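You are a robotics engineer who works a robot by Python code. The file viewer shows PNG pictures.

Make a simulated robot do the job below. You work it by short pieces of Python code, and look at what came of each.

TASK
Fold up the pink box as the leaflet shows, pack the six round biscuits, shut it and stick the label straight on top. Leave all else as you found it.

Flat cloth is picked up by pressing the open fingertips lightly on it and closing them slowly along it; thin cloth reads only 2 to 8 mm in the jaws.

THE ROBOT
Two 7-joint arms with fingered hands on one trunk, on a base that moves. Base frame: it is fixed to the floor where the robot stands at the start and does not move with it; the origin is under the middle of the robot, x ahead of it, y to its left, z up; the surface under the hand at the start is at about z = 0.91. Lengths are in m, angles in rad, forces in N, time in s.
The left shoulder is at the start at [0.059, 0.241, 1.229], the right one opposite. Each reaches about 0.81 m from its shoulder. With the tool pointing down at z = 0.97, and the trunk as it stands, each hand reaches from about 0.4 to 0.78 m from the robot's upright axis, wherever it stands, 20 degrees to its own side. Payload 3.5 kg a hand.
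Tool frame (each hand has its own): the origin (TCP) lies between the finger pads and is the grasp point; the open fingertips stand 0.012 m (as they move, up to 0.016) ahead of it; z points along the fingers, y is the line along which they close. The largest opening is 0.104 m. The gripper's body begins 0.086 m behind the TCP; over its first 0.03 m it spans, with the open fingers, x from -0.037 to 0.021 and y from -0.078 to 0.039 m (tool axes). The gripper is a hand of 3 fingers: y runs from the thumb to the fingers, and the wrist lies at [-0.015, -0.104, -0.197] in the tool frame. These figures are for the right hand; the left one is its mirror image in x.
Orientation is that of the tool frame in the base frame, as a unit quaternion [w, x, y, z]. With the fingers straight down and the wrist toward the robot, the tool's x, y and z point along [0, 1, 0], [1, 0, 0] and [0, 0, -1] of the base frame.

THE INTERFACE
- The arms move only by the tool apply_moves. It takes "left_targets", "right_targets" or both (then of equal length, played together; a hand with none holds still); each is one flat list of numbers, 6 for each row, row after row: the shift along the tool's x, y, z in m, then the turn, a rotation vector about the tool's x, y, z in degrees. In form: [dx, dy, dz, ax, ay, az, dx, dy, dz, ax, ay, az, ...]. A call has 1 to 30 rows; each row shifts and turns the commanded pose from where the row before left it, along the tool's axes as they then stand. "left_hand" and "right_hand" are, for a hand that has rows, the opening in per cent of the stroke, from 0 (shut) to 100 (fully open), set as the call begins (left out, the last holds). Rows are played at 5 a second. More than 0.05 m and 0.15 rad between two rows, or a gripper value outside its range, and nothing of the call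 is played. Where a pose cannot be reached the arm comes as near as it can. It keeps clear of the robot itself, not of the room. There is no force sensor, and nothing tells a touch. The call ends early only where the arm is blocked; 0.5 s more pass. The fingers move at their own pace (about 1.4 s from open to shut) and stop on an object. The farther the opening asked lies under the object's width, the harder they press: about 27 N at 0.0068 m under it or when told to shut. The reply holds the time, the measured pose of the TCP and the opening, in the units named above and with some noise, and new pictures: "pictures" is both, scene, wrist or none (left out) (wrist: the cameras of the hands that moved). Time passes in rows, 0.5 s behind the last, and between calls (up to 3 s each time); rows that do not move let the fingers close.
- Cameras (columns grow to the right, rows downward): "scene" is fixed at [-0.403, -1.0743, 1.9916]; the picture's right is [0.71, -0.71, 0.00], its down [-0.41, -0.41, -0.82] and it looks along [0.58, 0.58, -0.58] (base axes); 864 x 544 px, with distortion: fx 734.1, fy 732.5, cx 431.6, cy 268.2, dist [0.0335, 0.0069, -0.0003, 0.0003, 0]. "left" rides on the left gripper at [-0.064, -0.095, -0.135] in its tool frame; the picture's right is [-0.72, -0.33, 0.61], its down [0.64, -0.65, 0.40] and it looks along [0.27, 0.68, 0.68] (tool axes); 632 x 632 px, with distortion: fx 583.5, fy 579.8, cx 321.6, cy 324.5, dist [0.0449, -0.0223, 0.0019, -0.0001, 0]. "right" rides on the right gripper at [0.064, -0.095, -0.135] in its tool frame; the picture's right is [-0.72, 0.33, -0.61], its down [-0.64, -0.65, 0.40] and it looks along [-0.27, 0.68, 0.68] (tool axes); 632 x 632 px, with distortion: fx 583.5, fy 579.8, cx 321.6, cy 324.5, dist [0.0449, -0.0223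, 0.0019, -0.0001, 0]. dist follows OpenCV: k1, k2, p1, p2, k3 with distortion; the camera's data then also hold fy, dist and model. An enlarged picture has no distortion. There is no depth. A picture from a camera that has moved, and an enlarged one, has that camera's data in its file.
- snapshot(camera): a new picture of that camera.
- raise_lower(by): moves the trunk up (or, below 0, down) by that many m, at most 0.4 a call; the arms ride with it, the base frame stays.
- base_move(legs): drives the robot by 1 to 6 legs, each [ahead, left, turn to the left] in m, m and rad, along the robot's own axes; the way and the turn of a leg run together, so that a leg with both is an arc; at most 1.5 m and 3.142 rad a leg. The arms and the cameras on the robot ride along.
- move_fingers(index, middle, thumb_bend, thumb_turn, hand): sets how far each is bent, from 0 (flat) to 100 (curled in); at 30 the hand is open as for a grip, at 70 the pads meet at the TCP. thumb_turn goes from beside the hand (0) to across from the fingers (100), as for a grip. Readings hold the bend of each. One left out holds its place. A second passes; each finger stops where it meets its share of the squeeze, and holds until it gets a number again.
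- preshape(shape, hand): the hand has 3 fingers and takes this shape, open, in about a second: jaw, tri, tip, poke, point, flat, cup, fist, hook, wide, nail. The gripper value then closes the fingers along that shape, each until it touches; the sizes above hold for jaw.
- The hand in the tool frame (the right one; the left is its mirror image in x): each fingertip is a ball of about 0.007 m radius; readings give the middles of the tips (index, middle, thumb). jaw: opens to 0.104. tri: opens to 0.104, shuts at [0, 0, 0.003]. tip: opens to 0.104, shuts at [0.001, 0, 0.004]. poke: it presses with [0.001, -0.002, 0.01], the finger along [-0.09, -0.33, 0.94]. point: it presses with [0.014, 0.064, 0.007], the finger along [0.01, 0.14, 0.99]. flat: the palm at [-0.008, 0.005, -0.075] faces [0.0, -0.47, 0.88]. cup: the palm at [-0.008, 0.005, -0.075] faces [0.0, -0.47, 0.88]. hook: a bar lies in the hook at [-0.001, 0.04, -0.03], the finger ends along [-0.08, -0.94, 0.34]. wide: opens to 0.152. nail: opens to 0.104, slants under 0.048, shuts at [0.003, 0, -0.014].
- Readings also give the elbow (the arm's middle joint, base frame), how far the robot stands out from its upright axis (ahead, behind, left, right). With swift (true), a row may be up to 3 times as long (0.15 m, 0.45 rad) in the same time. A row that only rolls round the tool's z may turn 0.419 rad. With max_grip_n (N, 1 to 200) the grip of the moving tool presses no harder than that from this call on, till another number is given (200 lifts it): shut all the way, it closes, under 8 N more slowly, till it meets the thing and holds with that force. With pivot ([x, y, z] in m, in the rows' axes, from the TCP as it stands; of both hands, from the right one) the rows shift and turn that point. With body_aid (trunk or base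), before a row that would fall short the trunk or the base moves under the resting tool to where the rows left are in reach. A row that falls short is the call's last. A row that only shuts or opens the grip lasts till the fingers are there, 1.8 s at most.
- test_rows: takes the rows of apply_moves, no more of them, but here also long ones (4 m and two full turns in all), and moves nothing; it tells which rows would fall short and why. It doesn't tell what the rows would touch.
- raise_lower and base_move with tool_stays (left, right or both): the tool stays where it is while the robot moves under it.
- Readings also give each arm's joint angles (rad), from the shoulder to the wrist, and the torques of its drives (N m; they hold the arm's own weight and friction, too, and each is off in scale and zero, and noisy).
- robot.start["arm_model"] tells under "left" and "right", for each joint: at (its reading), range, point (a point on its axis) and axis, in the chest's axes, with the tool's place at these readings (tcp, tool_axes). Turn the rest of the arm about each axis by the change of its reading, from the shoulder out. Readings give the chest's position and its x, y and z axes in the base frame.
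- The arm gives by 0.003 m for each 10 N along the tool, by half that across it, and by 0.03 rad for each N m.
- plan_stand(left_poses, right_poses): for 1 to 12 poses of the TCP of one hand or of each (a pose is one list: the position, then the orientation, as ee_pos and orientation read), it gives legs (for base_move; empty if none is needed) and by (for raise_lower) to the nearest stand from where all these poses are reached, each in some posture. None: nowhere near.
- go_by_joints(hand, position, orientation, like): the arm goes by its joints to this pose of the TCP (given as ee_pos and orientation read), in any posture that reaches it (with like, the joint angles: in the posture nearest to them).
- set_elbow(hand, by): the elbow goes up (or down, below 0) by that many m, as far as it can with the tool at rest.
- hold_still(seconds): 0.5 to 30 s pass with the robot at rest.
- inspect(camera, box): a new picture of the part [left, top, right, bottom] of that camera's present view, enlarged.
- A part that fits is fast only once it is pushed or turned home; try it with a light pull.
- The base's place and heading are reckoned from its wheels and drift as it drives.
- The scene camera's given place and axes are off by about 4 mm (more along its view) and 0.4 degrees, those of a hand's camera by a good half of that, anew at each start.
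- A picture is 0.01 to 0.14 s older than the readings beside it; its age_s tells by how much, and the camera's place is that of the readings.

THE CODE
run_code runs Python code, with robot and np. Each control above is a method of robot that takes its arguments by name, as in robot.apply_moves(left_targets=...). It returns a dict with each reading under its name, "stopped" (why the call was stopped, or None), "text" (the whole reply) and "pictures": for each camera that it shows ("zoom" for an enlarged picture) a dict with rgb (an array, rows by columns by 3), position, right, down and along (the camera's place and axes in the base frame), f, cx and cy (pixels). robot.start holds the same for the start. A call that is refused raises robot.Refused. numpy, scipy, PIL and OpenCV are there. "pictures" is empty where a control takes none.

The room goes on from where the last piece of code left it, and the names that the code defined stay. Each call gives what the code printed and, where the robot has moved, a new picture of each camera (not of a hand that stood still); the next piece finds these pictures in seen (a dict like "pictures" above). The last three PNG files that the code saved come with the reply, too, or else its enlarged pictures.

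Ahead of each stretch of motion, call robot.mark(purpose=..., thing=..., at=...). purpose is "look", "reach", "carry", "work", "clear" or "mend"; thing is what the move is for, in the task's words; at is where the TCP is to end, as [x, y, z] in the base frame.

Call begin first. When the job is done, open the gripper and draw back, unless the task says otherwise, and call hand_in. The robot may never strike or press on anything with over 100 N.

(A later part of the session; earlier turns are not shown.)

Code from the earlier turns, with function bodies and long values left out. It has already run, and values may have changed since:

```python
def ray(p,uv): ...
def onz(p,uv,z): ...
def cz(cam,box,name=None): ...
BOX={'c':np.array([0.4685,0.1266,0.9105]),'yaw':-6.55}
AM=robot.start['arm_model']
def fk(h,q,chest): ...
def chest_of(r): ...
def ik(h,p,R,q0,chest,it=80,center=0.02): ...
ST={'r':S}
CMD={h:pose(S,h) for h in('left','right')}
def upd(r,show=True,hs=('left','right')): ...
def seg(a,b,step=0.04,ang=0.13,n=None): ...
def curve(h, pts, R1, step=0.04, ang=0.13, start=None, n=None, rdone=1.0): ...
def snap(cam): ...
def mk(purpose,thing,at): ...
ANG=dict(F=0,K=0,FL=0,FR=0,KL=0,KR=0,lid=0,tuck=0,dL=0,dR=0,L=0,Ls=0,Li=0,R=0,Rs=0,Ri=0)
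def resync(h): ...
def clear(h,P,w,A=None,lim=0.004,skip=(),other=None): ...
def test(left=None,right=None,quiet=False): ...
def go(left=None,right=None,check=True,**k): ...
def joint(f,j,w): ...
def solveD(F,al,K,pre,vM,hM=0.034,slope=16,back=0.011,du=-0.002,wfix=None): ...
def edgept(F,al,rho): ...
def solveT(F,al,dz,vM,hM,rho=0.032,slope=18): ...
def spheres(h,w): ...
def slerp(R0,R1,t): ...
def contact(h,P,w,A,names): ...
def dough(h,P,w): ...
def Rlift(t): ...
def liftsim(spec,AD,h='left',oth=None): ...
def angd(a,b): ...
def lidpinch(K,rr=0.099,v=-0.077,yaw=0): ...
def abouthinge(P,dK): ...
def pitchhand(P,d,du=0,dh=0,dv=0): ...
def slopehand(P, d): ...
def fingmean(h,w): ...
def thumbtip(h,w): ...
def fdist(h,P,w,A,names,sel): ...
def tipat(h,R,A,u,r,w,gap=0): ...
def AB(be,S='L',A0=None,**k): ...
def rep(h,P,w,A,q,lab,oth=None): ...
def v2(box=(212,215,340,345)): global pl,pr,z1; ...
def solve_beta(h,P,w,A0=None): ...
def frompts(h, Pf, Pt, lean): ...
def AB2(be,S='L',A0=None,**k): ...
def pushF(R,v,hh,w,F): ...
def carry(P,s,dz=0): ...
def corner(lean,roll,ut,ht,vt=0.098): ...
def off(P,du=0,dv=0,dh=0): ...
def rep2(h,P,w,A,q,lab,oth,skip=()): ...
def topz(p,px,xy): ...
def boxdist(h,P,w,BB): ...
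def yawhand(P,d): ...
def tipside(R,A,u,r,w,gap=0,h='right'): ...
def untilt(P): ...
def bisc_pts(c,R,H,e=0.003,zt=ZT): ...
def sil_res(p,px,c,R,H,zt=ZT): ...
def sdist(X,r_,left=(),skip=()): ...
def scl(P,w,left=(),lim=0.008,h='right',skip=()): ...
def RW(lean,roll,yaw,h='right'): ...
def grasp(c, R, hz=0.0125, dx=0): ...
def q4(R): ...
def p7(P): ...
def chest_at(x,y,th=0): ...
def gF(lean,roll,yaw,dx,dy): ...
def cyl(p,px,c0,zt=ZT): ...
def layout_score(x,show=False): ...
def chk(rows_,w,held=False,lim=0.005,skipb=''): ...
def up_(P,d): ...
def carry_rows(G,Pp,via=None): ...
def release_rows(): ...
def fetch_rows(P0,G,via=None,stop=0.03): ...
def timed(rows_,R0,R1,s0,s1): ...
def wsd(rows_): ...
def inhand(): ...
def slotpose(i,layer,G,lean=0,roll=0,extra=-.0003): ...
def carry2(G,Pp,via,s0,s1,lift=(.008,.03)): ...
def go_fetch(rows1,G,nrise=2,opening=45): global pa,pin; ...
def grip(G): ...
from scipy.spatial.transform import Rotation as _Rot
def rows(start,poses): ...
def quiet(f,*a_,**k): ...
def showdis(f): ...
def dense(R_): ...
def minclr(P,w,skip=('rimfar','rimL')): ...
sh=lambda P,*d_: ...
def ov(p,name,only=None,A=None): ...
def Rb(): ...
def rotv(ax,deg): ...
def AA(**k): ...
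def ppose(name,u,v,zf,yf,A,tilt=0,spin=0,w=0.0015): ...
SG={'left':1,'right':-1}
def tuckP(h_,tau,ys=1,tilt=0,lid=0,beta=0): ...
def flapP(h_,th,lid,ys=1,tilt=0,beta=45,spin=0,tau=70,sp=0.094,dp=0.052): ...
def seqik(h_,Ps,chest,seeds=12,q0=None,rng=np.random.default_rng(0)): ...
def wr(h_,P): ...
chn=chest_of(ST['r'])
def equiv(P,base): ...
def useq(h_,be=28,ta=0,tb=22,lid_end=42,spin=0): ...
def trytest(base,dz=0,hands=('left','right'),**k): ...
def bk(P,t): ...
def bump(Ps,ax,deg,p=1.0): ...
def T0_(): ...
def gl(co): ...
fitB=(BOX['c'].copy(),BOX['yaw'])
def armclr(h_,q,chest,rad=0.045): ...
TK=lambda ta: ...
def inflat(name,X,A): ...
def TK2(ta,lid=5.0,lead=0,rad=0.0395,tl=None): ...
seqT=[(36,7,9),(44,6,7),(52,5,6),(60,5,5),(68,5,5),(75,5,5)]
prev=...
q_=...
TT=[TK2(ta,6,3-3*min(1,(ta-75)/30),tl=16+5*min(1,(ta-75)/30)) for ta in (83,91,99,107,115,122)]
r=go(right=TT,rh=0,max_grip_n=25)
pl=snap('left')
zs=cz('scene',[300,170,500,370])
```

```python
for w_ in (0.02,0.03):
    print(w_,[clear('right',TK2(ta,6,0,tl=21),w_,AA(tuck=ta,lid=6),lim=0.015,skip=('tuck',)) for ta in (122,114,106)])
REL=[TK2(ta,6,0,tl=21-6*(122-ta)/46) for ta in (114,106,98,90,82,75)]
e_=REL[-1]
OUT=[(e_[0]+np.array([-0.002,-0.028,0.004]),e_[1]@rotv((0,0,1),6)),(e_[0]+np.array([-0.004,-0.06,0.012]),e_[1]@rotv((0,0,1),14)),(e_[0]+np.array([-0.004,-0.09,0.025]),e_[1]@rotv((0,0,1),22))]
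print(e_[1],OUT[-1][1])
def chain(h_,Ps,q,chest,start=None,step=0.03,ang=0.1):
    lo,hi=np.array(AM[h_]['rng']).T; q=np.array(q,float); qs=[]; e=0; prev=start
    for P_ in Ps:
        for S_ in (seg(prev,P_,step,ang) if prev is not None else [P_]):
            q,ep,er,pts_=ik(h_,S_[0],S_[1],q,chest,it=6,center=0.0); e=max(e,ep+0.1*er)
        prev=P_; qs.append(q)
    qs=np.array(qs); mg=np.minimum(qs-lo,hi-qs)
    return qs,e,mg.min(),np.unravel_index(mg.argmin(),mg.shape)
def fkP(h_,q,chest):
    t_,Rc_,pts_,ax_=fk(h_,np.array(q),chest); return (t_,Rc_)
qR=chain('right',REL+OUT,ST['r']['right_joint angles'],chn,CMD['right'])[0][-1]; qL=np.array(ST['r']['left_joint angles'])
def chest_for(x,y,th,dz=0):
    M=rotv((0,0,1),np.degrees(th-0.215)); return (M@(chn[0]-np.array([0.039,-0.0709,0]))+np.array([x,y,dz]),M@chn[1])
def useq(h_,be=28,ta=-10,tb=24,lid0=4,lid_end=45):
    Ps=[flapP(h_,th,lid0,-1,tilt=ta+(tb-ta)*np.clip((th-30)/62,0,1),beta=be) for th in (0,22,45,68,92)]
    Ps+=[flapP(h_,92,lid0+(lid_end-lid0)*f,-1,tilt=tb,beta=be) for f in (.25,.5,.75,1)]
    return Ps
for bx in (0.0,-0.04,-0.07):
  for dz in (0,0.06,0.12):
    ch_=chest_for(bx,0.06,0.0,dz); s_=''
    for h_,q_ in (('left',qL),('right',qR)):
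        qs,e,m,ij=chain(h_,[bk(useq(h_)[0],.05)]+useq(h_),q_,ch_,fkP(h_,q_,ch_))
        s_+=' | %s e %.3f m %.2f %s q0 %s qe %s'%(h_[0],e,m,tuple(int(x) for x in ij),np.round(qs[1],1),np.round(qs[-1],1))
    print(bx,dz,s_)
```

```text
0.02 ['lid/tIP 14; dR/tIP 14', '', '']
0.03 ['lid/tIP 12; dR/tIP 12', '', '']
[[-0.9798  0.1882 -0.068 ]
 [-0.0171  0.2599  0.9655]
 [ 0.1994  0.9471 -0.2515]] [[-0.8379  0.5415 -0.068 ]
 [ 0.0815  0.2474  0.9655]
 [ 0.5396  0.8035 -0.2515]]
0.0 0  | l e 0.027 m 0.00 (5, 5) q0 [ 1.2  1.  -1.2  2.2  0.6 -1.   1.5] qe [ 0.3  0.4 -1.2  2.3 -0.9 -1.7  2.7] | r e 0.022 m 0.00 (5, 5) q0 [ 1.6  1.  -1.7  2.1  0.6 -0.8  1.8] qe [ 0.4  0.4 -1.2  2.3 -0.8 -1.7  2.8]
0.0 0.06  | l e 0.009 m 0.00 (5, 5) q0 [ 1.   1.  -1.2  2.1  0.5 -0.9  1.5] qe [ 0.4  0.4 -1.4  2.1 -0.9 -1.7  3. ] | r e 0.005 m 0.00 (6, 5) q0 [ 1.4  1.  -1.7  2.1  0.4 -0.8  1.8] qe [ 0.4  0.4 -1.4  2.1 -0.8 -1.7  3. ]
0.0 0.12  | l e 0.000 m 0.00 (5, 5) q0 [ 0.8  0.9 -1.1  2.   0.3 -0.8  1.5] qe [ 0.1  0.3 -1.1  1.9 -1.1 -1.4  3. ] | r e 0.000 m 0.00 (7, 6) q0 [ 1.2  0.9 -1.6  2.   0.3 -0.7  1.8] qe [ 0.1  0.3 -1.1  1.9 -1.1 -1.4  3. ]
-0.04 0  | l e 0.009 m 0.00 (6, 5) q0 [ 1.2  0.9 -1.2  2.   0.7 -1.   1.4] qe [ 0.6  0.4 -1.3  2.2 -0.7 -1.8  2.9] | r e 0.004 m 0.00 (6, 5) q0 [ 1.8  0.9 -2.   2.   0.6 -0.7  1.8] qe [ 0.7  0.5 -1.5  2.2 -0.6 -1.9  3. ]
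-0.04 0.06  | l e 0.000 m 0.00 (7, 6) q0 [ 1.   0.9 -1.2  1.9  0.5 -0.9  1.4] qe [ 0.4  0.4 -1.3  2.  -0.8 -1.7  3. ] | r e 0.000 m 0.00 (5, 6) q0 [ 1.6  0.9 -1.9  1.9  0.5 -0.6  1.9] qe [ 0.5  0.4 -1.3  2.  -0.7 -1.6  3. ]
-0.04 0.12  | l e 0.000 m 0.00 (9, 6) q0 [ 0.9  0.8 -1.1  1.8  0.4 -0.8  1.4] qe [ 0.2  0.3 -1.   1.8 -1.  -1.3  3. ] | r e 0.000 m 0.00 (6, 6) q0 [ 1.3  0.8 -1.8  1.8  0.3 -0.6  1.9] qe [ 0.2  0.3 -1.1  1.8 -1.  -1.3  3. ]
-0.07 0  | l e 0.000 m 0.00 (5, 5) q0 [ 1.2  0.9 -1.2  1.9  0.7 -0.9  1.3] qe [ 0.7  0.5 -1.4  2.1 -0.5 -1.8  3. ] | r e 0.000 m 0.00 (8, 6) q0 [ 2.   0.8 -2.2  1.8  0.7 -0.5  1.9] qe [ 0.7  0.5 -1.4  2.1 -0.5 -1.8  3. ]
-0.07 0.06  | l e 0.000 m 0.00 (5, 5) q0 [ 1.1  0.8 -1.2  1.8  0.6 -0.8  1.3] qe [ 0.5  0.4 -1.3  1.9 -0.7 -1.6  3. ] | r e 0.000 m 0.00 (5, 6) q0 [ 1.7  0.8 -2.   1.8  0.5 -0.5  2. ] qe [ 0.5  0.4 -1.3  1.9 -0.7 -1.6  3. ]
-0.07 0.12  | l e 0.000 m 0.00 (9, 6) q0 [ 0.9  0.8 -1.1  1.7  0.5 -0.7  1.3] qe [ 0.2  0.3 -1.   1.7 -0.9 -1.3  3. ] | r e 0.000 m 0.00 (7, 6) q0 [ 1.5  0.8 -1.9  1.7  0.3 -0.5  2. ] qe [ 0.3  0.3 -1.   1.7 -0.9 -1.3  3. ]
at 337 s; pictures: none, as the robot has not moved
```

```python
def useq2(h_,ys,be,ta,tb,lid0=4,lid_end=45,spin=0):
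    Ps=[flapP(h_,th,lid0,ys,tilt=ta+(tb-ta)*np.clip((th-30)/62,0,1),beta=be) for th in (0,22,45,68,92)]
    Ps+=[flapP(h_,92,lid0+(lid_end-lid0)*f,ys,tilt=tb,beta=be-spin*f) for f in (.25,.5,.75,1)]
    return Ps
for bx,dz in ((0.04,0),(0.0,0),(-0.05,0)):
  for be,ta,tb in ((35,15,0),(35,25,0),(35,10,-10)):
    ch_=chest_for(bx,0.06,0.0,dz); s_=''
    for h_,q_ in (('left',qL),('right',qR)):
        U_=useq2(h_,1,be,ta,tb)
        qs,e,m,ij=chain(h_,[bk(U_[0],.05)]+U_,q_,ch_,fkP(h_,q_,ch_))
        s_+='\n    %s e %.3f m %.2f %s q0 %s qe %s'%(h_[0],e,m,tuple(int(x) for x in ij),np.round(qs[1],1),np.round(qs[-1],1))
    print(bx,dz,(be,ta,tb),np.round(wr('right',U_[0]),2),np.round(wr('right',U_[-1]),2),s_)
for bx,dz,tb in ((-0.10,0,24),(-0.14,0,24),(-0.14,0,20),(-0.18,0,24),(-0.14,0.06,24)):
    ch_=chest_for(bx,0.06,0.0,dz); s_=''
    for h_,q_ in (('left',qL),('right',qR)):
        U_=useq2(h_,-1,28,-10,tb)
        qs,e,m,ij=chain(h_,[bk(U_[0],.05)]+U_,q_,ch_,fkP(h_,q_,ch_))
        s_+='\n    %s e %.3f m %.2f %s q0 %s qe %s'%(h_[0],e,m,tuple(int(x) for x in ij),np.round(qs[1],1),np.round(qs[-1],1))
    print('ys-1',bx,dz,tb,s_)
```

```text
0.04 0 (35, 15, 0) [ 0.56 -0.19  1.27] [ 0.22 -0.13  1.07] 
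    l e 0.025 m 0.00 (6, 3) q0 [ 1.4  0.7 -1.2  1.5  2.  -1.6 -2.5] qe [ 0.6  0.9 -1.5  2.5 -0.8 -0.9  0. ]
    r e 0.019 m 0.00 (6, 3) q0 [ 1.2  0.6 -0.8  1.5 -1.3  1.9  0.7] qe [-0.4  0.4 -0.4  2.5 -2.9  0.5  1.6]
0.04 0 (35, 25, 0) [ 0.52 -0.2   1.27] [ 0.22 -0.13  1.07] 
    l e 0.025 m 0.00 (6, 3) q0 [ 1.4  0.8 -1.2  1.7  2.  -1.4 -2.4] qe [ 0.5  0.9 -1.5  2.5 -0.8 -0.9  0. ]
    r e 0.019 m 0.00 (6, 3) q0 [ 1.1  0.7 -0.8  1.7 -1.4  1.7  0.8] qe [-0.4  0.4 -0.4  2.5 -2.9  0.5  1.6]
0.04 0 (35, 10, -10) [ 0.58 -0.19  1.26] [ 0.24 -0.17  1.07] 
    l e 0.009 m 0.00 (7, 3) q0 [ 1.4  0.7 -1.2  1.4  2.1 -1.7 -2.5] qe [ 0.2  1.  -1.1  2.4 -0.8 -0.5 -0. ]
    r e 0.002 m 0.00 (7, 3) q0 [ 1.2  0.5 -0.8  1.3 -1.3  1.9  0.7] qe [-0.2  0.7 -0.5  2.4 -2.9  0.3  1.9]
0.0 0 (35, 15, 0) [ 0.56 -0.19  1.27] [ 0.22 -0.13  1.07] 
    l e 0.000 m 0.04 (7, 3) q0 [ 1.4  0.6 -1.2  1.3  2.  -1.7 -2.6] qe [ 0.6  0.9 -1.4  2.4 -0.7 -0.8  0. ]
    r e 0.000 m 0.00 (8, 4) q0 [ 1.3  0.5 -0.9  1.2 -1.4  1.9  0.6] qe [-0.2  0.4 -0.4  2.4 -2.8  0.5  1.7]
0.0 0 (35, 25, 0) [ 0.52 -0.2   1.27] [ 0.22 -0.13  1.07] 
    l e 0.000 m 0.04 (7, 3) q0 [ 1.4  0.7 -1.2  1.5  1.9 -1.5 -2.5] qe [ 0.5  0.9 -1.3  2.4 -0.7 -0.8 -0. ]
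    r e 0.000 m 0.00 (8, 4) q0 [ 1.2  0.6 -0.9  1.5 -1.4  1.7  0.7] qe [-0.2  0.4 -0.4  2.4 -2.8  0.5  1.7]
0.0 0 (35, 10, -10) [ 0.58 -0.19  1.26] [ 0.24 -0.17  1.07] 
    l e 0.000 m 0.10 (7, 3) q0 [ 1.4  0.5 -1.2  1.1  2.1 -1.8 -2.6] qe [ 0.3  0.9 -1.   2.3 -0.6 -0.4 -0.2]
    r e 0.000 m 0.00 (8, 4) q0 [ 1.3  0.4 -1.   1.1 -1.3  1.9  0.5] qe [ 0.   0.7 -0.6  2.3 -2.9  0.3  2. ]
-0.05 0 (35, 15, 0) [ 0.56 -0.19  1.27] [ 0.22 -0.13  1.07] 
    l e 0.000 m 0.17 (0, 5) q0 [ 1.5  0.4 -1.2  0.8  2.  -1.8 -2.8] qe [ 0.6  0.9 -1.3  2.3 -0.6 -0.7 -0. ]
    r e 0.000 m 0.00 (8, 4) q0 [ 1.4  0.3 -1.   0.7 -1.4  1.9  0.4] qe [ 0.   0.4 -0.5  2.2 -2.8  0.5  1.8]
-0.05 0 (35, 25, 0) [ 0.52 -0.2   1.27] [ 0.22 -0.13  1.07] 
    l e 0.000 m 0.20 (8, 3) q0 [ 1.4  0.6 -1.2  1.2  1.9 -1.6 -2.6] qe [ 0.6  0.9 -1.2  2.3 -0.6 -0.7 -0.1]
    r e 0.000 m 0.00 (8, 4) q0 [ 1.3  0.5 -0.9  1.1 -1.4  1.7  0.5] qe [ 0.   0.4 -0.5  2.2 -2.8  0.5  1.8]
-0.05 0 (35, 10, -10) [ 0.58 -0.19  1.26] [ 0.24 -0.17  1.07] 
    l e 0.000 m 0.04 (0, 5) q0 [ 1.5  0.3 -1.3  0.6  2.  -1.9 -2.9] qe [ 0.4  0.9 -0.9  2.2 -0.3 -0.3 -0.3]
    r e 0.000 m 0.00 (9, 4) q0 [ 1.6  0.2 -1.5  0.4 -1.   1.9  0.1] qe [ 0.3  0.8 -0.7  2.2 -2.9  0.3  2.1]
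ys-1 -0.1 0 24 
    l e 0.000 m 0.00 (9, 6) q0 [ 1.3  0.8 -1.2  1.7  0.8 -0.9  1.3] qe [ 0.8  0.4 -1.4  2.  -0.5 -1.7  3. ]
    r e 0.000 m 0.00 (8, 6) q0 [ 2.1  0.6 -2.3  1.7  0.7 -0.4  2.1] qe [ 0.8  0.4 -1.4  2.  -0.5 -1.7  3. ]
ys-1 -0.14 0 24 
    l e 0.000 m 0.00 (9, 6) q0 [ 1.3  0.7 -1.2  1.5  0.9 -0.8  1.1] qe [ 0.8  0.4 -1.3  1.9 -0.4 -1.6  3. ]
    r e 0.000 m 0.00 (0, 2) q0 [ 2.   0.5 -2.4  1.5  0.9 -0.2  1.9] qe [ 0.8  0.4 -1.3  1.9 -0.4 -1.6  3. ]
ys-1 -0.14 0 20 
    l e 0.000 m 0.00 (9, 6) q0 [ 1.3  0.7 -1.2  1.5  0.9 -0.8  1.1] qe [ 0.8  0.4 -1.3  1.8 -0.4 -1.7  3. ]
    r e 0.000 m 0.00 (0, 2) q0 [ 2.   0.5 -2.4  1.5  0.9 -0.2  1.9] qe [ 0.8  0.4 -1.3  1.8 -0.4 -1.7  3. ]
ys-1 -0.18 0 24 
    l e 0.000 m 0.00 (9, 6) q0 [ 1.4  0.6 -1.2  1.3  1.  -0.7  1. ] qe [ 0.9  0.4 -1.3  1.7 -0.4 -1.5  3. ]
    r e 0.021 m 0.00 (0, 2) q0 [ 2.   0.4 -2.6  1.2 -0.1  0.   3. ] qe [ 0.9  0.4 -1.3  1.7 -0.4 -1.5  3. ]
ys-1 -0.14 0.06 24 
    l e 0.000 m 0.00 (9, 6) q0 [ 1.2  0.7 -1.2  1.5  0.8 -0.7  1.1] qe [ 0.6  0.4 -1.2  1.7 -0.6 -1.5  3. ]
    r e 0.000 m 0.00 (8, 6) q0 [ 1.9  0.5 -2.4  1.4  0.5 -0.2  2.3] qe [ 0.6  0.4 -1.2  1.7 -0.6 -1.4  3. ]
at 337 s; pictures: none, as the robot has not moved
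```

```python
psc=snap('scene')
def onx(p,px,x):
    o_,d_=ray(p,px); return o_+d_*(x-o_[0])/d_[0]
sh_w=onx(psc,(747,22),0.86); print('shelf at wall',sh_w,'front corner',onz(psc,(648,74),sh_w[2]),'lamp',onz(psc,(585,70),sh_w[2]-0.03))
def useq2(h_,ys,be,ta,tb,lid0=4,lid_end=45,spin=0,sp=0.092,dp=0.052):
    Ps=[flapP(h_,th,lid0,ys,tilt=ta+(tb-ta)*np.clip((th-20)/72,0,1),beta=be,sp=sp,dp=dp) for th in (0,22,45,68,92)]
    Ps+=[flapP(h_,92,lid0+(lid_end-lid0)*f,ys,tilt=tb,beta=be-spin*f,sp=sp,dp=dp) for f in (.25,.5,.75,1)]
    return Ps
for be in (38,45,52):
    for h_ in ('right',):
        U_=useq2(h_,1,be,15,0)
        for i,A_ in ((0,AA(lid=4,tuck=72)),(2,AA(lid=4,tuck=72,dL=45,dR=45)),(4,AA(lid=4,tuck=72,dL=92,dR=92)),(8,AA(lid=45,tuck=72,dL=92,dR=92))):
            print(be,i,clear(h_,U_[i],0.003,A_,lim=0.02,skip=('dR',)),'|',scl(U_[i],0.003,lim=0.03)[1])
qRn=np.array(ST['r']['right_joint angles'])
for bx,dz in ((0.0,0),(-0.03,0),(-0.05,0),(-0.03,0.05),(-0.03,-0.05)):
  for be,ta,tb in ((45,15,0),(45,18,-8)):
    ch_=chest_for(bx,0.053,0.017,dz); s_=''
    for h_,q_ in (('left',qL),('right',qRn)):
        U_=useq2(h_,1,be,ta,tb)
        qs,e,m,ij=chain(h_,[bk(U_[0],.05)]+U_,q_,ch_,fkP(h_,q_,ch_))
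        s_+='\n    %s e %.3f m %.2f %s q0 %s qe %s'%(h_[0],e,m,tuple(int(x) for x in ij),np.round(qs[1],1),np.round(qs[-1],1))
    print(bx,dz,(be,ta,tb),s_)
```

```text
shelf at wall [ 0.86   -0.5786  1.6095] front corner [ 0.5394 -0.5851  1.6095] lamp [ 0.5627 -0.467   1.5795]
38 0  | 
38 2  | 
38 4 tuck/mPIP 3 | 
38 8 tuck/mPIP 3 | 
45 0  | 
45 2  | 
45 4 tuck/mPIP 9 | 
45 8 F/iPIP 16; tuck/mPIP 9 | 
52 0  | 
52 2  | 
52 4 tuck/mPIP 16 | 
52 8 F/iPIP 9; tuck/mPIP 16; FR/tMP 19; R/tMP 17; Rs/tMP 18; Ri/tMP 19 | 
0.0 0 (45, 15, 0) 
    l e 0.000 m 0.05 (7, 3) q0 [ 1.4  0.6 -1.2  1.2  2.1 -1.7 -2.7] qe [ 0.4  0.9 -1.2  2.3 -1.  -0.7  0.1]
    r e 0.000 m 0.00 (7, 4) q0 [ 1.2  0.5 -0.8  1.2 -1.3  1.8  0.5] qe [-0.3  0.4 -0.5  2.3 -2.9  0.3  1.5]
0.0 0 (45, 18, -8) 
    l e 0.000 m 0.10 (7, 3) q0 [ 1.4  0.7 -1.2  1.3  2.1 -1.6 -2.7] qe [ 0.   0.8 -0.8  2.3 -0.9 -0.2 -0.1]
    r e 0.000 m 0.01 (9, 4) q0 [ 1.2  0.6 -0.8  1.3 -1.3  1.8  0.5] qe [-0.1  0.6 -0.5  2.3 -2.9  0.2  1.7]
-0.03 0 (45, 15, 0) 
    l e 0.000 m 0.15 (7, 3) q0 [ 1.4  0.5 -1.2  1.   2.1 -1.7 -2.8] qe [ 0.4  0.8 -1.1  2.2 -1.  -0.6  0. ]
    r e 0.000 m 0.00 (7, 4) q0 [ 1.3  0.4 -0.9  1.  -1.3  1.8  0.4] qe [-0.1  0.4 -0.5  2.2 -2.9  0.3  1.6]
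-0.03 0 (45, 18, -8) 
    l e 0.000 m 0.19 (7, 3) q0 [ 1.4  0.6 -1.2  1.1  2.1 -1.6 -2.8] qe [ 0.1  0.8 -0.8  2.2 -0.7 -0.2 -0.3]
    r e 0.000 m 0.01 (9, 4) q0 [ 1.2  0.5 -0.8  1.1 -1.3  1.8  0.4] qe [-0.   0.6 -0.6  2.2 -2.9  0.2  1.8]
-0.05 0 (45, 15, 0) 
    l e 0.000 m 0.09 (1, 6) q0 [ 1.5  0.4 -1.2  0.7  2.1 -1.8 -2.9] qe [ 0.4  0.8 -1.1  2.2 -0.9 -0.5  0. ]
    r e 0.000 m 0.00 (7, 4) q0 [ 1.4  0.4 -0.9  0.8 -1.3  1.9  0.3] qe [-0.1  0.4 -0.5  2.2 -2.9  0.3  1.6]
-0.05 0 (45, 18, -8) 
    l e 0.000 m 0.15 (1, 6) q0 [ 1.4  0.5 -1.2  0.9  2.1 -1.7 -2.9] qe [ 0.2  0.7 -0.8  2.1 -0.6 -0.2 -0.4]
    r e 0.000 m 0.00 (8, 4) q0 [ 1.3  0.4 -0.9  0.9 -1.3  1.8  0.3] qe [ 0.1  0.6 -0.6  2.1 -2.9  0.2  1.8]
-0.03 0.05 (45, 15, 0) 
    l e 0.000 m 0.09 (1, 6) q0 [ 1.3  0.5 -1.2  0.9  2.1 -1.7 -2.9] qe [ 0.1  0.6 -0.8  2.  -1.2 -0.3  0.1]
    r e 0.000 m 0.00 (9, 4) q0 [ 1.2  0.4 -0.9  0.9 -1.3  1.8  0.3] qe [-0.2  0.4 -0.5  2.  -2.9  0.1  1.5]
-0.03 0.05 (45, 18, -8) 
    l e 0.000 m 0.13 (1, 6) q0 [ 1.3  0.6 -1.2  1.   2.1 -1.6 -2.9] qe [-0.   0.6 -0.6  2.  -0.6  0.  -0.5]
    r e 0.000 m 0.00 (9, 4) q0 [ 1.2  0.5 -0.9  1.  -1.3  1.7  0.3] qe [-0.   0.6 -0.6  2.  -2.9 -0.   1.7]
-0.03 -0.05 (45, 15, 0) 
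    l e 0.000 m 0.06 (7, 3) q0 [ 1.5  0.5 -1.2  1.   2.1 -1.8 -2.7] qe [ 0.6  0.9 -1.3  2.4 -0.8 -0.7 -0. ]
    r e 0.000 m 0.00 (7, 4) q0 [ 1.4  0.4 -0.8  1.  -1.3  1.9  0.5] qe [-0.1  0.3 -0.4  2.4 -2.9  0.5  1.6]
-0.03 -0.05 (45, 18, -8) 
    l e 0.000 m 0.11 (7, 3) q0 [ 1.5  0.6 -1.1  1.1  2.1 -1.7 -2.7] qe [ 0.4  0.9 -1.   2.3 -0.6 -0.4 -0.2]
    r e 0.000 m 0.00 (9, 4) q0 [ 1.3  0.5 -0.8  1.1 -1.3  1.8  0.5] qe [ 0.   0.6 -0.6  2.3 -2.9  0.3  1.9]
at 337 s; pictures: none, as the robot has not moved
```

```python
def trytest2(base,dz=0,**k):
    a_={}
    for h_ in ('left','right'):
        U_=useq2(h_,1,**k); Ps=[up_(equiv(P,base),-dz) for P in [bk(U_[0],.06)]+U_+[bk(U_[-1],.05)]]
        st_=CMD[h_]; a_[h_+'_targets']=rows(st_,[bk(st_,.06)]+Ps)
    t=robot.test_rows(**a_)['text']
    return ' || '.join(l[:170] for l in t.splitlines() if 'fingertips' not in l)
for bx in (0.0,-0.02,-0.04):
    for k in (dict(be=48,ta=15,tb=0),dict(be=48,ta=15,tb=-8),dict(be=48,ta=8,tb=-8)):
        print(bx,k,trytest2((bx,0.053,0.017),0,**k))
```

```text
0.0 {'be': 48, 'ta': 15, 'tb': 0} every row is in reach
0.0 {'be': 48, 'ta': 15, 'tb': -8} every row is in reach
0.0 {'be': 48, 'ta': 8, 'tb': -8} every row is in reach
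-0.02 {'be': 48, 'ta': 15, 'tb': 0} every row is in reach
-0.02 {'be': 48, 'ta': 15, 'tb': -8} every row is in reach
-0.02 {'be': 48, 'ta': 8, 'tb': -8} every row is in reach
-0.04 {'be': 48, 'ta': 15, 'tb': 0} every row is in reach
-0.04 {'be': 48, 'ta': 15, 'tb': -8} every row is in reach
-0.04 {'be': 48, 'ta': 8, 'tb': -8} left hand would fall short: row 3 (row 3: joint 6, 7 at its end (1 is at the shoulder); short by 0.01 m and 0.0 rad; another posture of the arm reaches the last pose; wit
at 337 s; pictures: scene
```

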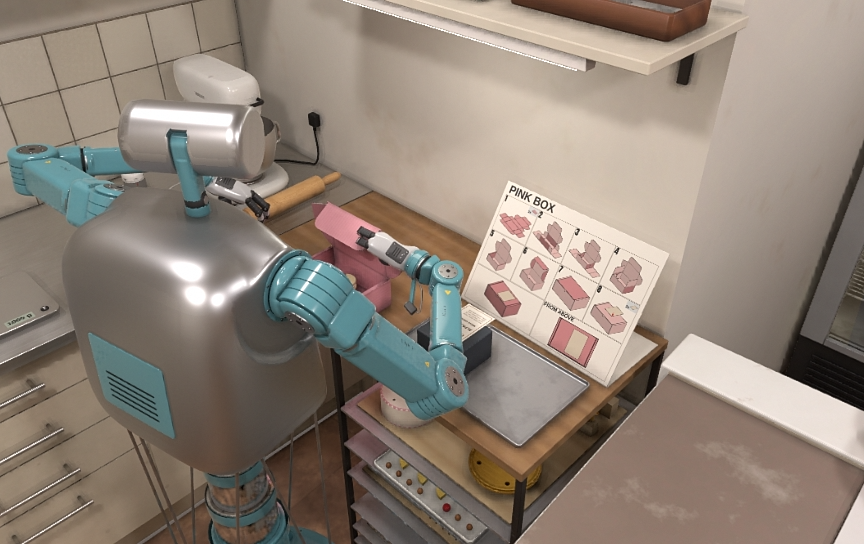

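```python
BASE2=(-0.015,0.053,0.017)
def ride(P,b0,b1):
    M=rotv((0,0,1),np.degrees(b1[2]-b0[2])); return (M@(P[0]-np.r_[b0[:2],0])+np.r_[b1[:2],0],M@P[1])
b_now=np.array(ST['r']['robot x, y, heading'])
US={h_:useq2(h_,1,48,15,-5,lid0=5) for h_ in SG}
want=bk(US['right'][0],0.075); before=ride(want,np.array(BASE2),b_now); print(want[0],before[0])
P0=CMD['right']
o1=[sh(P0,-0.001,-0.018,0.004),sh(P0,-0.002,-0.04,0.014)]
o2=curve('right',[(.47,-.10,1.135),(.51,-.15,1.15),before[0]],before[1],step=0.035,start=o1[-1],ang=0.14)
A_=AA(lid=5,tuck=72)
for P_ in o1+o2: print(np.round(P_[0],3),clear('right',P_,0.04,A_,lim=0.015,skip=('tuck',) if P_[0][1]>-0.04 else ()),'|',scl(P_,0.04,lim=0.03)[1])
qs,e,m,ij=chain('right',o1+o2,qRn,chn,P0); print(e,m,ij,[armclr('right',q,chn)[:2] for q in qs]); print(qs[-1])
test(right=o1+o2)
for f_ in (0,.25,.5,.75,1):
    bb=b_now+(np.array(BASE2)-b_now)*f_; P_=ride(before,b_now,bb); PL_=ride(CMD['left'],b_now,bb)
    print(np.round(P_[0],3),clear('right',P_,0.04,A_,lim=0.04),np.round(PL_[0],3),clear('left',PL_,0.04,A_,lim=0.04))
```

```text
[ 0.4916 -0.1365  1.1255] [ 0.573  -0.1571  1.1255]
[ 0.474 -0.028  1.1  ] lid/ttip 14; dR/tIP 12 | disp/cam 21
[ 0.473 -0.05   1.11 ] tuck/mtip 5; dR/tIP 13 | disp/cam 28; label/cam 28
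[ 0.473 -0.065  1.117] dR/tIP 11 | 
[ 0.476 -0.08   1.124] dR/ttip 12 | 
[ 0.482 -0.095  1.13 ]  | 
[ 0.49  -0.109  1.134]  | 
[ 0.5   -0.122  1.137]  | 
[ 0.513 -0.133  1.138]  | 
[ 0.527 -0.142  1.137]  | 
[ 0.542 -0.15   1.135]  | 
[ 0.557 -0.154  1.131]  | 
[ 0.573 -0.157  1.126]  | 
3.991712464501671e-14 0.07181685351110612 (np.int64(11), np.int64(5)) [('disp', 32), ('disp', 42), ('disp', 63), ('disp', 83), ('disp', 103), ('disp', 121), ('disp', 135), ('disp', 147), ('disp', 156), ('disp', 163), ('disp', 169), ('disp', 175)]
[ 1.2099  0.6342 -0.6952  1.2216 -1.1938  1.9353  0.4991]
12 every row is in reach
[ 0.573 -0.157  1.126]  [0.378 0.298 1.059] 
[ 0.555 -0.152  1.126]  [0.382 0.312 1.059] 
[ 0.535 -0.147  1.126]  [0.386 0.325 1.059] 
[ 0.514 -0.142  1.126]  [0.388 0.337 1.059] 
[ 0.492 -0.137  1.126]  [0.39  0.348 1.059]
at 337 s; pictures: scene
```

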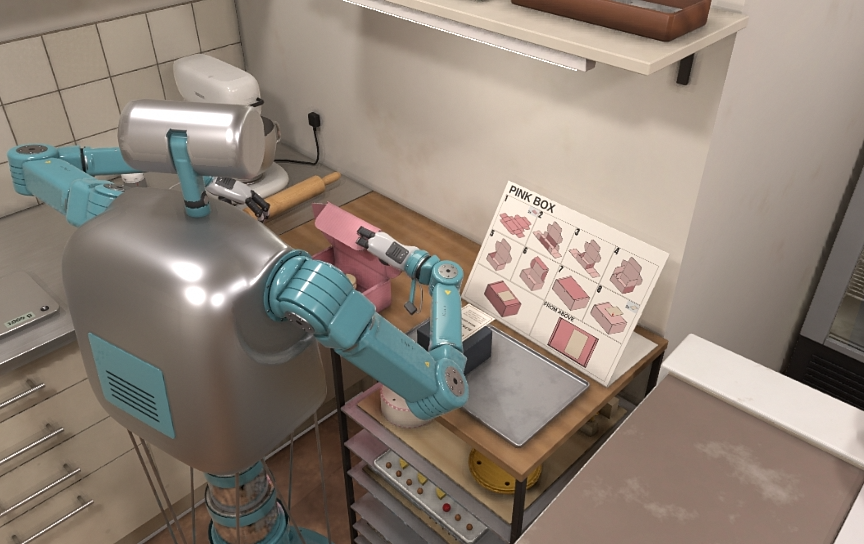

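```python
mk('clear','tuck flap of the lid',before[0])
r=robot.move_fingers(index=44,middle=44,hand='right'); upd(r,False) if True else None
print(r['right_fingertips'])
o1=[sh(P0,-0.001,-0.018,0.007),sh(P0,-0.002,-0.04,0.016)]
r=go(right=o1+o2[:1],show=False)
r=go(right=o2[1:],rh=26)
pl=snap('left'); ov(pl,'a.png',only=['lid','tuck','dL','dR','L'],A=AA(tuck=72,lid=5))
zs=cz('scene',[300,170,420,320]); ov(zs,'b.png',only=['lid','tuck','dL','dR'],A=AA(tuck=72,lid=5))
```

```text
[[0.0106, 0.0399, 0.0049], [-0.0101, 0.0378, 0.0043], [0.0004, -0.0085, 0.0026]]
right p [ 0.572  -0.1563  1.1265] dev mm [-1.   0.8  1. ] deg [-0.   0.1  0.5] w 0.0395 q [ 1.26  0.67 -0.81  1.22 -1.12  1.89  0.47] tq [17.64, 2.06, 3.48, 2.03, 0.52, -0.22, 0.05]
at 342 s; pictures: scene, right, a.png, b.png
```

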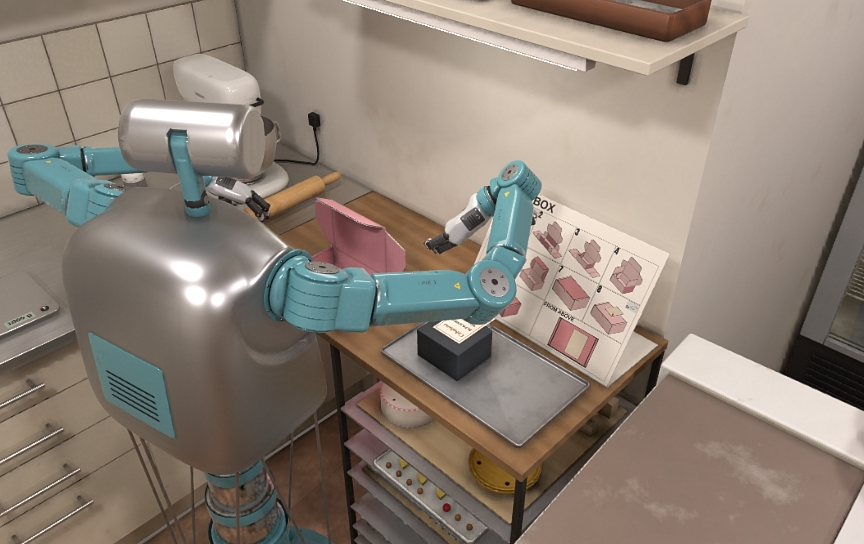

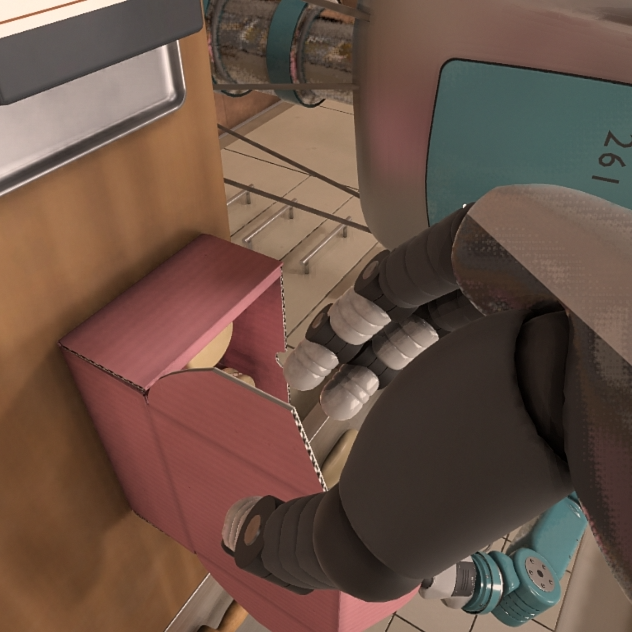

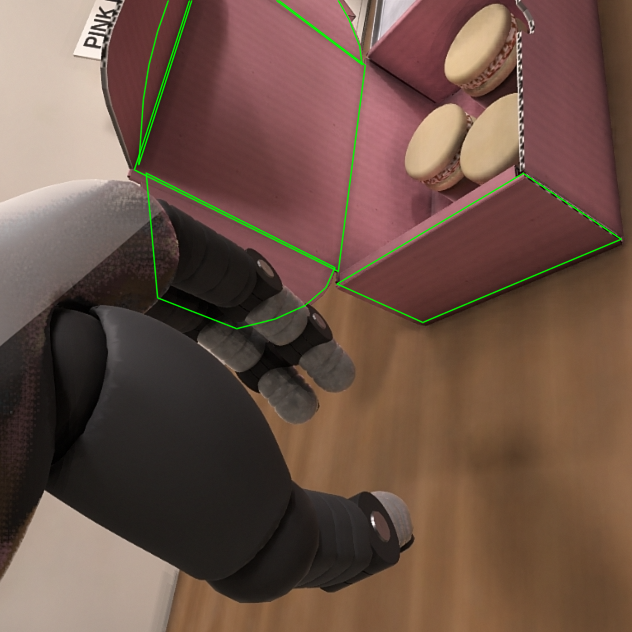

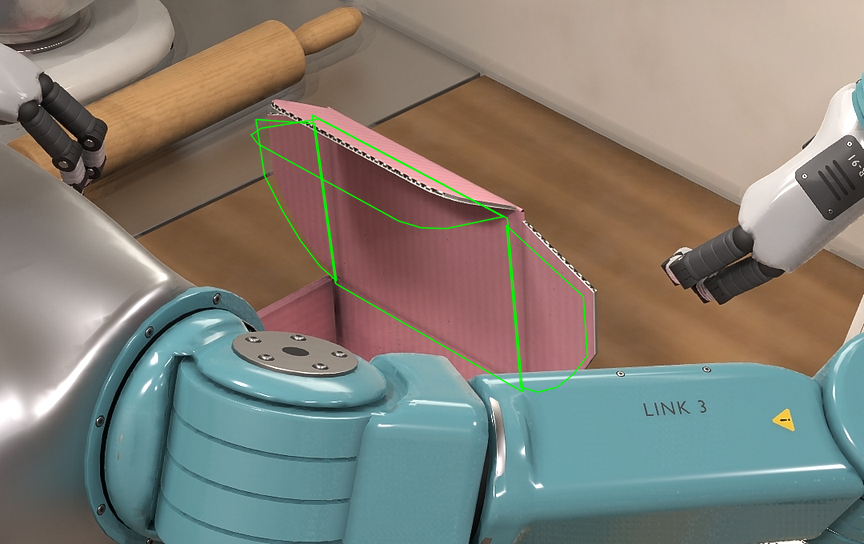

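```python
ANG.update(tuck=57,lid=1)
def leg_to(b1):
    b0=np.array(ST['r']['robot x, y, heading']); om=b1[2]-b0[2]
    d_=rotv((0,0,1),-np.degrees(b0[2]+om/2))@np.r_[np.array(b1[:2])-b0[:2],0]
    k_=1/np.sinc(om/2/np.pi)
    return [float(d_[0]*k_),float(d_[1]*k_),float(om)]
lg=leg_to(BASE2); print(lg)
mk('reach','dust flaps of the lid',want[0])
r=robot.base_move(legs=[lg]); upd(r,True)
for h_ in SG: CMD[h_]=resync(h_)
print(r['robot x, y, heading'],r['chest position'],r['stopped'])
pl=snap('left'); pr=snap('right')
ov(pl,'a.png',only=['lid','tuck','dL','dR','L','F']); ov(pr,'b.png',only=['lid','tuck','dL','dR','R','K'])
```

```text
[-0.03936117100619288, 0.1295287781037863, -0.198]
left p [0.3913 0.349  1.0586] dev mm [13.3 50.8 -0.2] deg [  0.1   0.1 -11.5] w 0.0376 q [ 1.18  1.53 -1.26  2.14  1.86 -0.66 -0.87] tq [6.66, 4.1, 5.87, 1.03, 0.32, 0.72, 0.06]
right p [ 0.4885 -0.1353  1.1281] dev mm [-84.5  21.8   2.6] deg [ -0.1   0.1 -11.2] w 0.0395 q [ 1.26  0.67 -0.81  1.22 -1.12  1.88  0.47] tq [17.6, 2.37, 3.42, 1.78, 0.54, -0.21, 0.07]
resync left [12.6 49.3  0. ]
resync right [-83.1  21.    1.5]
[-0.0122, 0.0506, 0.014] [0.013, 0.0514, 1.2816] None
at 344 s; pictures: scene, right, left, a.png, b.png
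```

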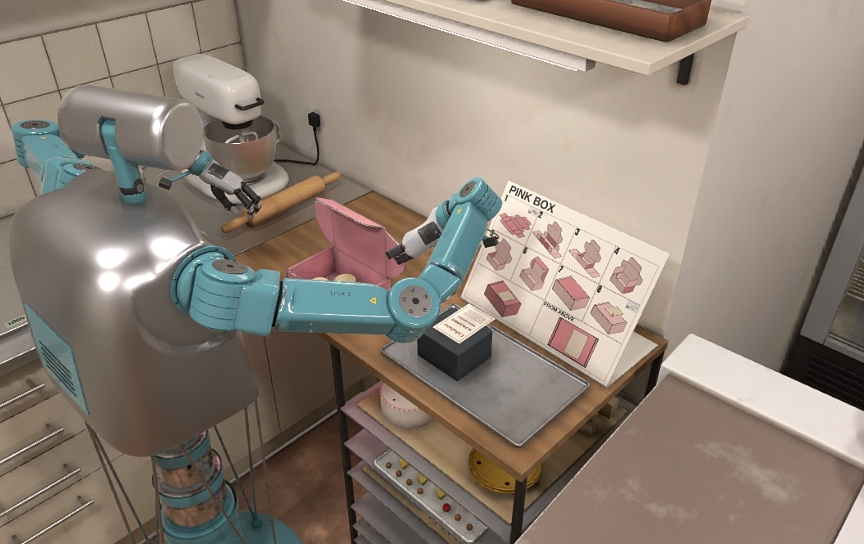

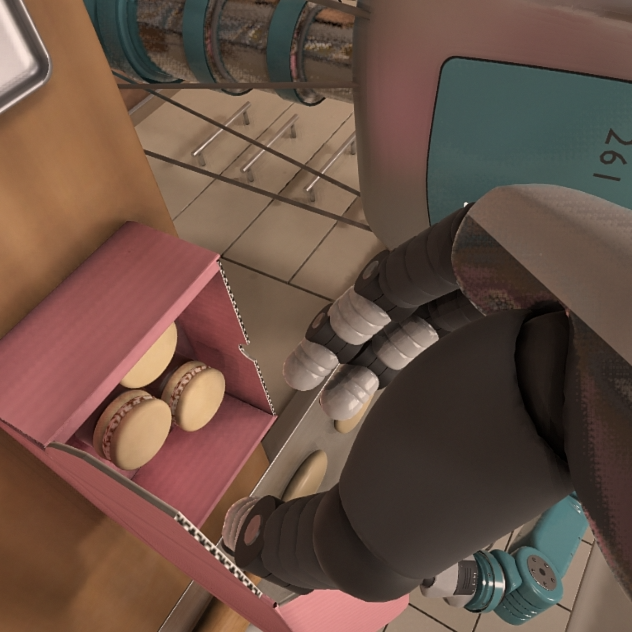

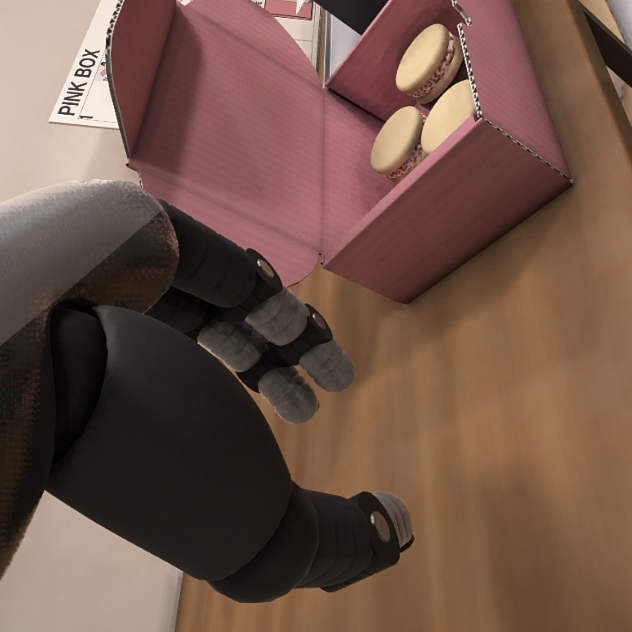

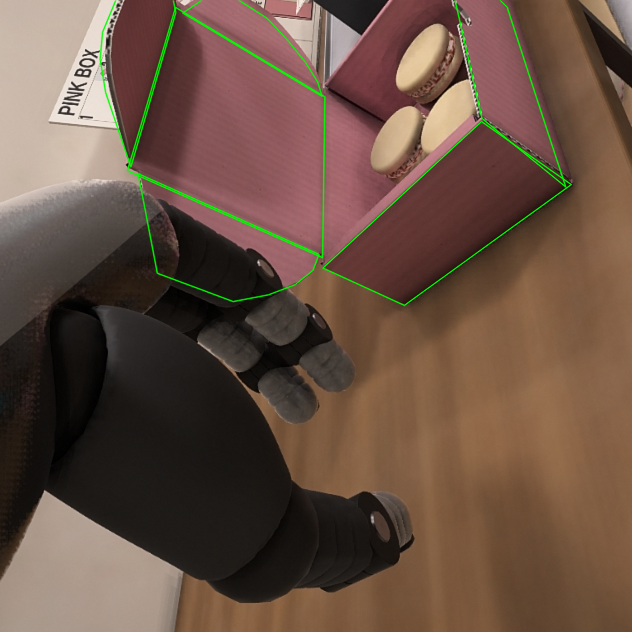

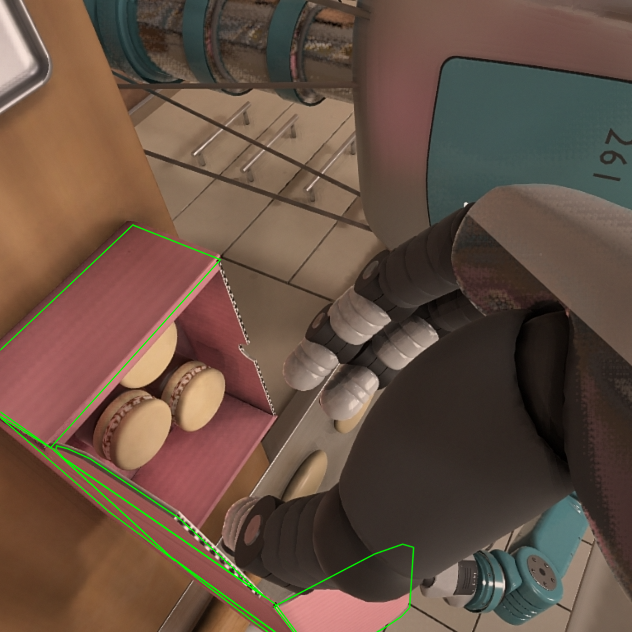

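```python
chn=chest_of(ST['r'])
for be in (34,38,42):
    U_=useq2('right',1,be,15,-5,lid0=1)
    print(be,[clear('right',U_[i],0.003,A_,lim=0.025,skip=('dR',)) for i,A_ in ((4,AA(dL=92,dR=92)),(8,AA(lid=45,dL=92,dR=92)))], 'open',clear('right',U_[8],0.03,AA(lid=45,dL=92,dR=92),lim=0.02,skip=('dR',)))
BE=38
US={h_:useq2(h_,1,BE,15,-5,lid0=1) for h_ in SG}
preU={h_:bk(US[h_][0],0.045) for h_ in SG}
pL=curve('left',[(.44,.33,1.12),tuple(bk(US['left'][0],0.11)[0]),preU['left'][0]],preU['left'][1],step=0.03,ang=0.14,rdone=0.95)
pR=[CMD['right']]*(len(pL)-4)+seg(CMD['right'],preU['right'],n=4)
for a_,b_ in zip(pL,pR): print(np.round(a_[0],3),clear('left',a_,0.04,ANG,lim=0.02),'|',np.round(b_[0],3),clear('right',b_,0.04,ANG,lim=0.02))
for h_,p_ in (('left',pL),('right',pR)):
    qs,e,m,ij=chain(h_,p_+US[h_],ST['r'][h_+'_joint angles'],chn,CMD[h_]); print(h_,e,m,ij,np.round(qs[len(p_)],2),np.round(qs[-1],2))
test(left=pL+US['left'],right=pR+US['right'])
```

```text
34 ['tuck/mPIP 14', 'F/iPIP 23; tuck/mPIP 14; R/ttip 25; Rs/itip 23; Ri/itip 23'] open tuck/mPIP 14
38 ['tuck/mPIP 19', 'F/iPIP 20; tuck/mPIP 19; R/ttip 25; Rs/itip 23; Ri/itip 23'] open tuck/mPIP 19
42 ['tuck/mPIP 23', 'F/iPIP 17; tuck/mPIP 23; R/ttip 24; Rs/itip 23; Ri/itip 23'] open F/iPIP 18
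[0.399 0.344 1.069]  | [ 0.49  -0.136  1.127] 
[0.408 0.34  1.08 ]  | [ 0.49  -0.136  1.127] 
[0.417 0.335 1.089]  | [ 0.49  -0.136  1.127] 
[0.425 0.329 1.099]  | [ 0.49  -0.136  1.127] 
[0.434 0.322 1.107]  | [ 0.49  -0.136  1.127] 
[0.443 0.314 1.115]  | [ 0.49  -0.136  1.127] 
[0.451 0.306 1.122]  | [ 0.49  -0.136  1.127] 
[0.46  0.297 1.128]  | [ 0.49  -0.136  1.127] 
[0.469 0.287 1.133]  | [ 0.49  -0.136  1.127] 
[0.477 0.276 1.135]  | [ 0.49  -0.136  1.127] 
[0.485 0.264 1.134]  | [ 0.495 -0.129  1.123] 
[0.493 0.253 1.13 ]  | [ 0.499 -0.122  1.12 ] 
[0.498 0.242 1.123]  | [ 0.504 -0.116  1.116] 
[0.502 0.233 1.113]  | [ 0.508 -0.109  1.113] 
left 4.922380701187368e-11 0.13583015648484542 (np.int64(20), np.int64(3)) [ 1.44  0.5  -1.21  0.98  2.05 -1.77 -2.7 ] [ 0.37  0.9  -1.08  2.29 -0.7  -0.49 -0.06]
right 1.2622856678854639e-08 0.014753145302105253 (np.int64(22), np.int64(4)) [ 1.34  0.43 -0.96  0.97 -1.29  1.87  0.48] [-0.08  0.54 -0.52  2.28 -2.85  0.37  1.8 ]
23 every row is in reach
at 344 s; pictures: scene
```

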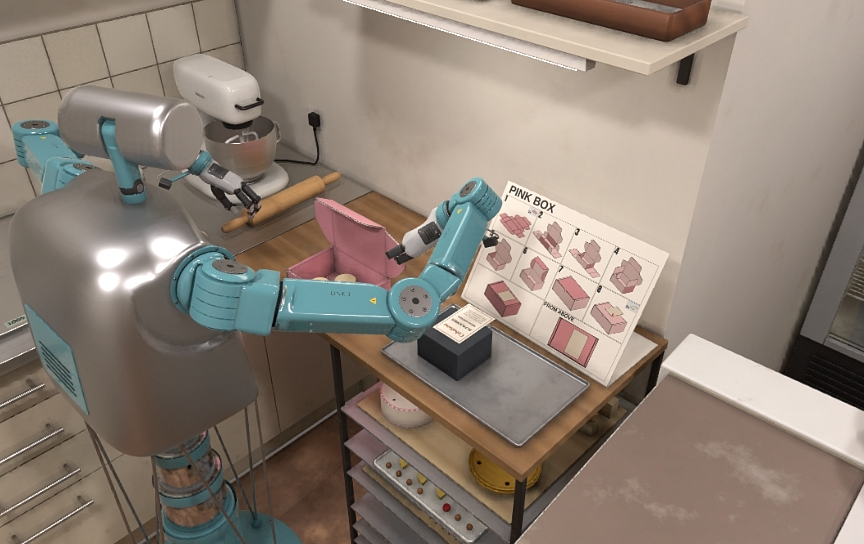

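```python
mx=[onz(psc,px,0.91) for px in [(250,200),(288,182)]]; print('mixer foot',mx,'head',onz(psc,(262,102),1.2),'left wrist',wr('left',preU['left']))
if min(m_[1] for m_ in mx)>0.5:
    mk('reach','dust flaps of the lid',US['left'][0][0])
    r=go(left=pL,right=pR,lh=38,rh=26)
    pl=snap('left'); pr=snap('right')
    ov(pl,'a.png',only=['lid','tuck','dL','dR','L','K']); ov(pr,'b.png',only=['lid','tuck','dL','dR','R','K'])
```

```text
mixer foot [array([0.5718, 0.6165, 0.91  ]), array([0.7156, 0.6261, 0.91  ])] head [0.6417 0.5881 1.2   ] left wrist [0.5545 0.3561 1.292 ]
left p [0.5021 0.2328 1.1119] dev mm [-0.3 -0.5 -1. ] deg [-0.1  0.2 -0.1] w 0.0405 q [ 1.48  0.58 -1.18  1.06  2.09 -1.83 -2.66] tq [15.81, 0.11, 4.53, 1.88, 0.47, -0.08, 0.0]
right p [ 0.5076 -0.109   1.1132] dev mm [-0.8 -0.2  0.3] deg [ 0.1 -0.2 -0. ] w 0.0395 q [ 1.41  0.54 -1.02  1.07 -1.17  1.88  0.53] tq [18.81, 1.91, 3.56, 2.07, 0.44, -0.17, 0.06]
at 347 s; pictures: scene, right, left, a.png, b.png
```

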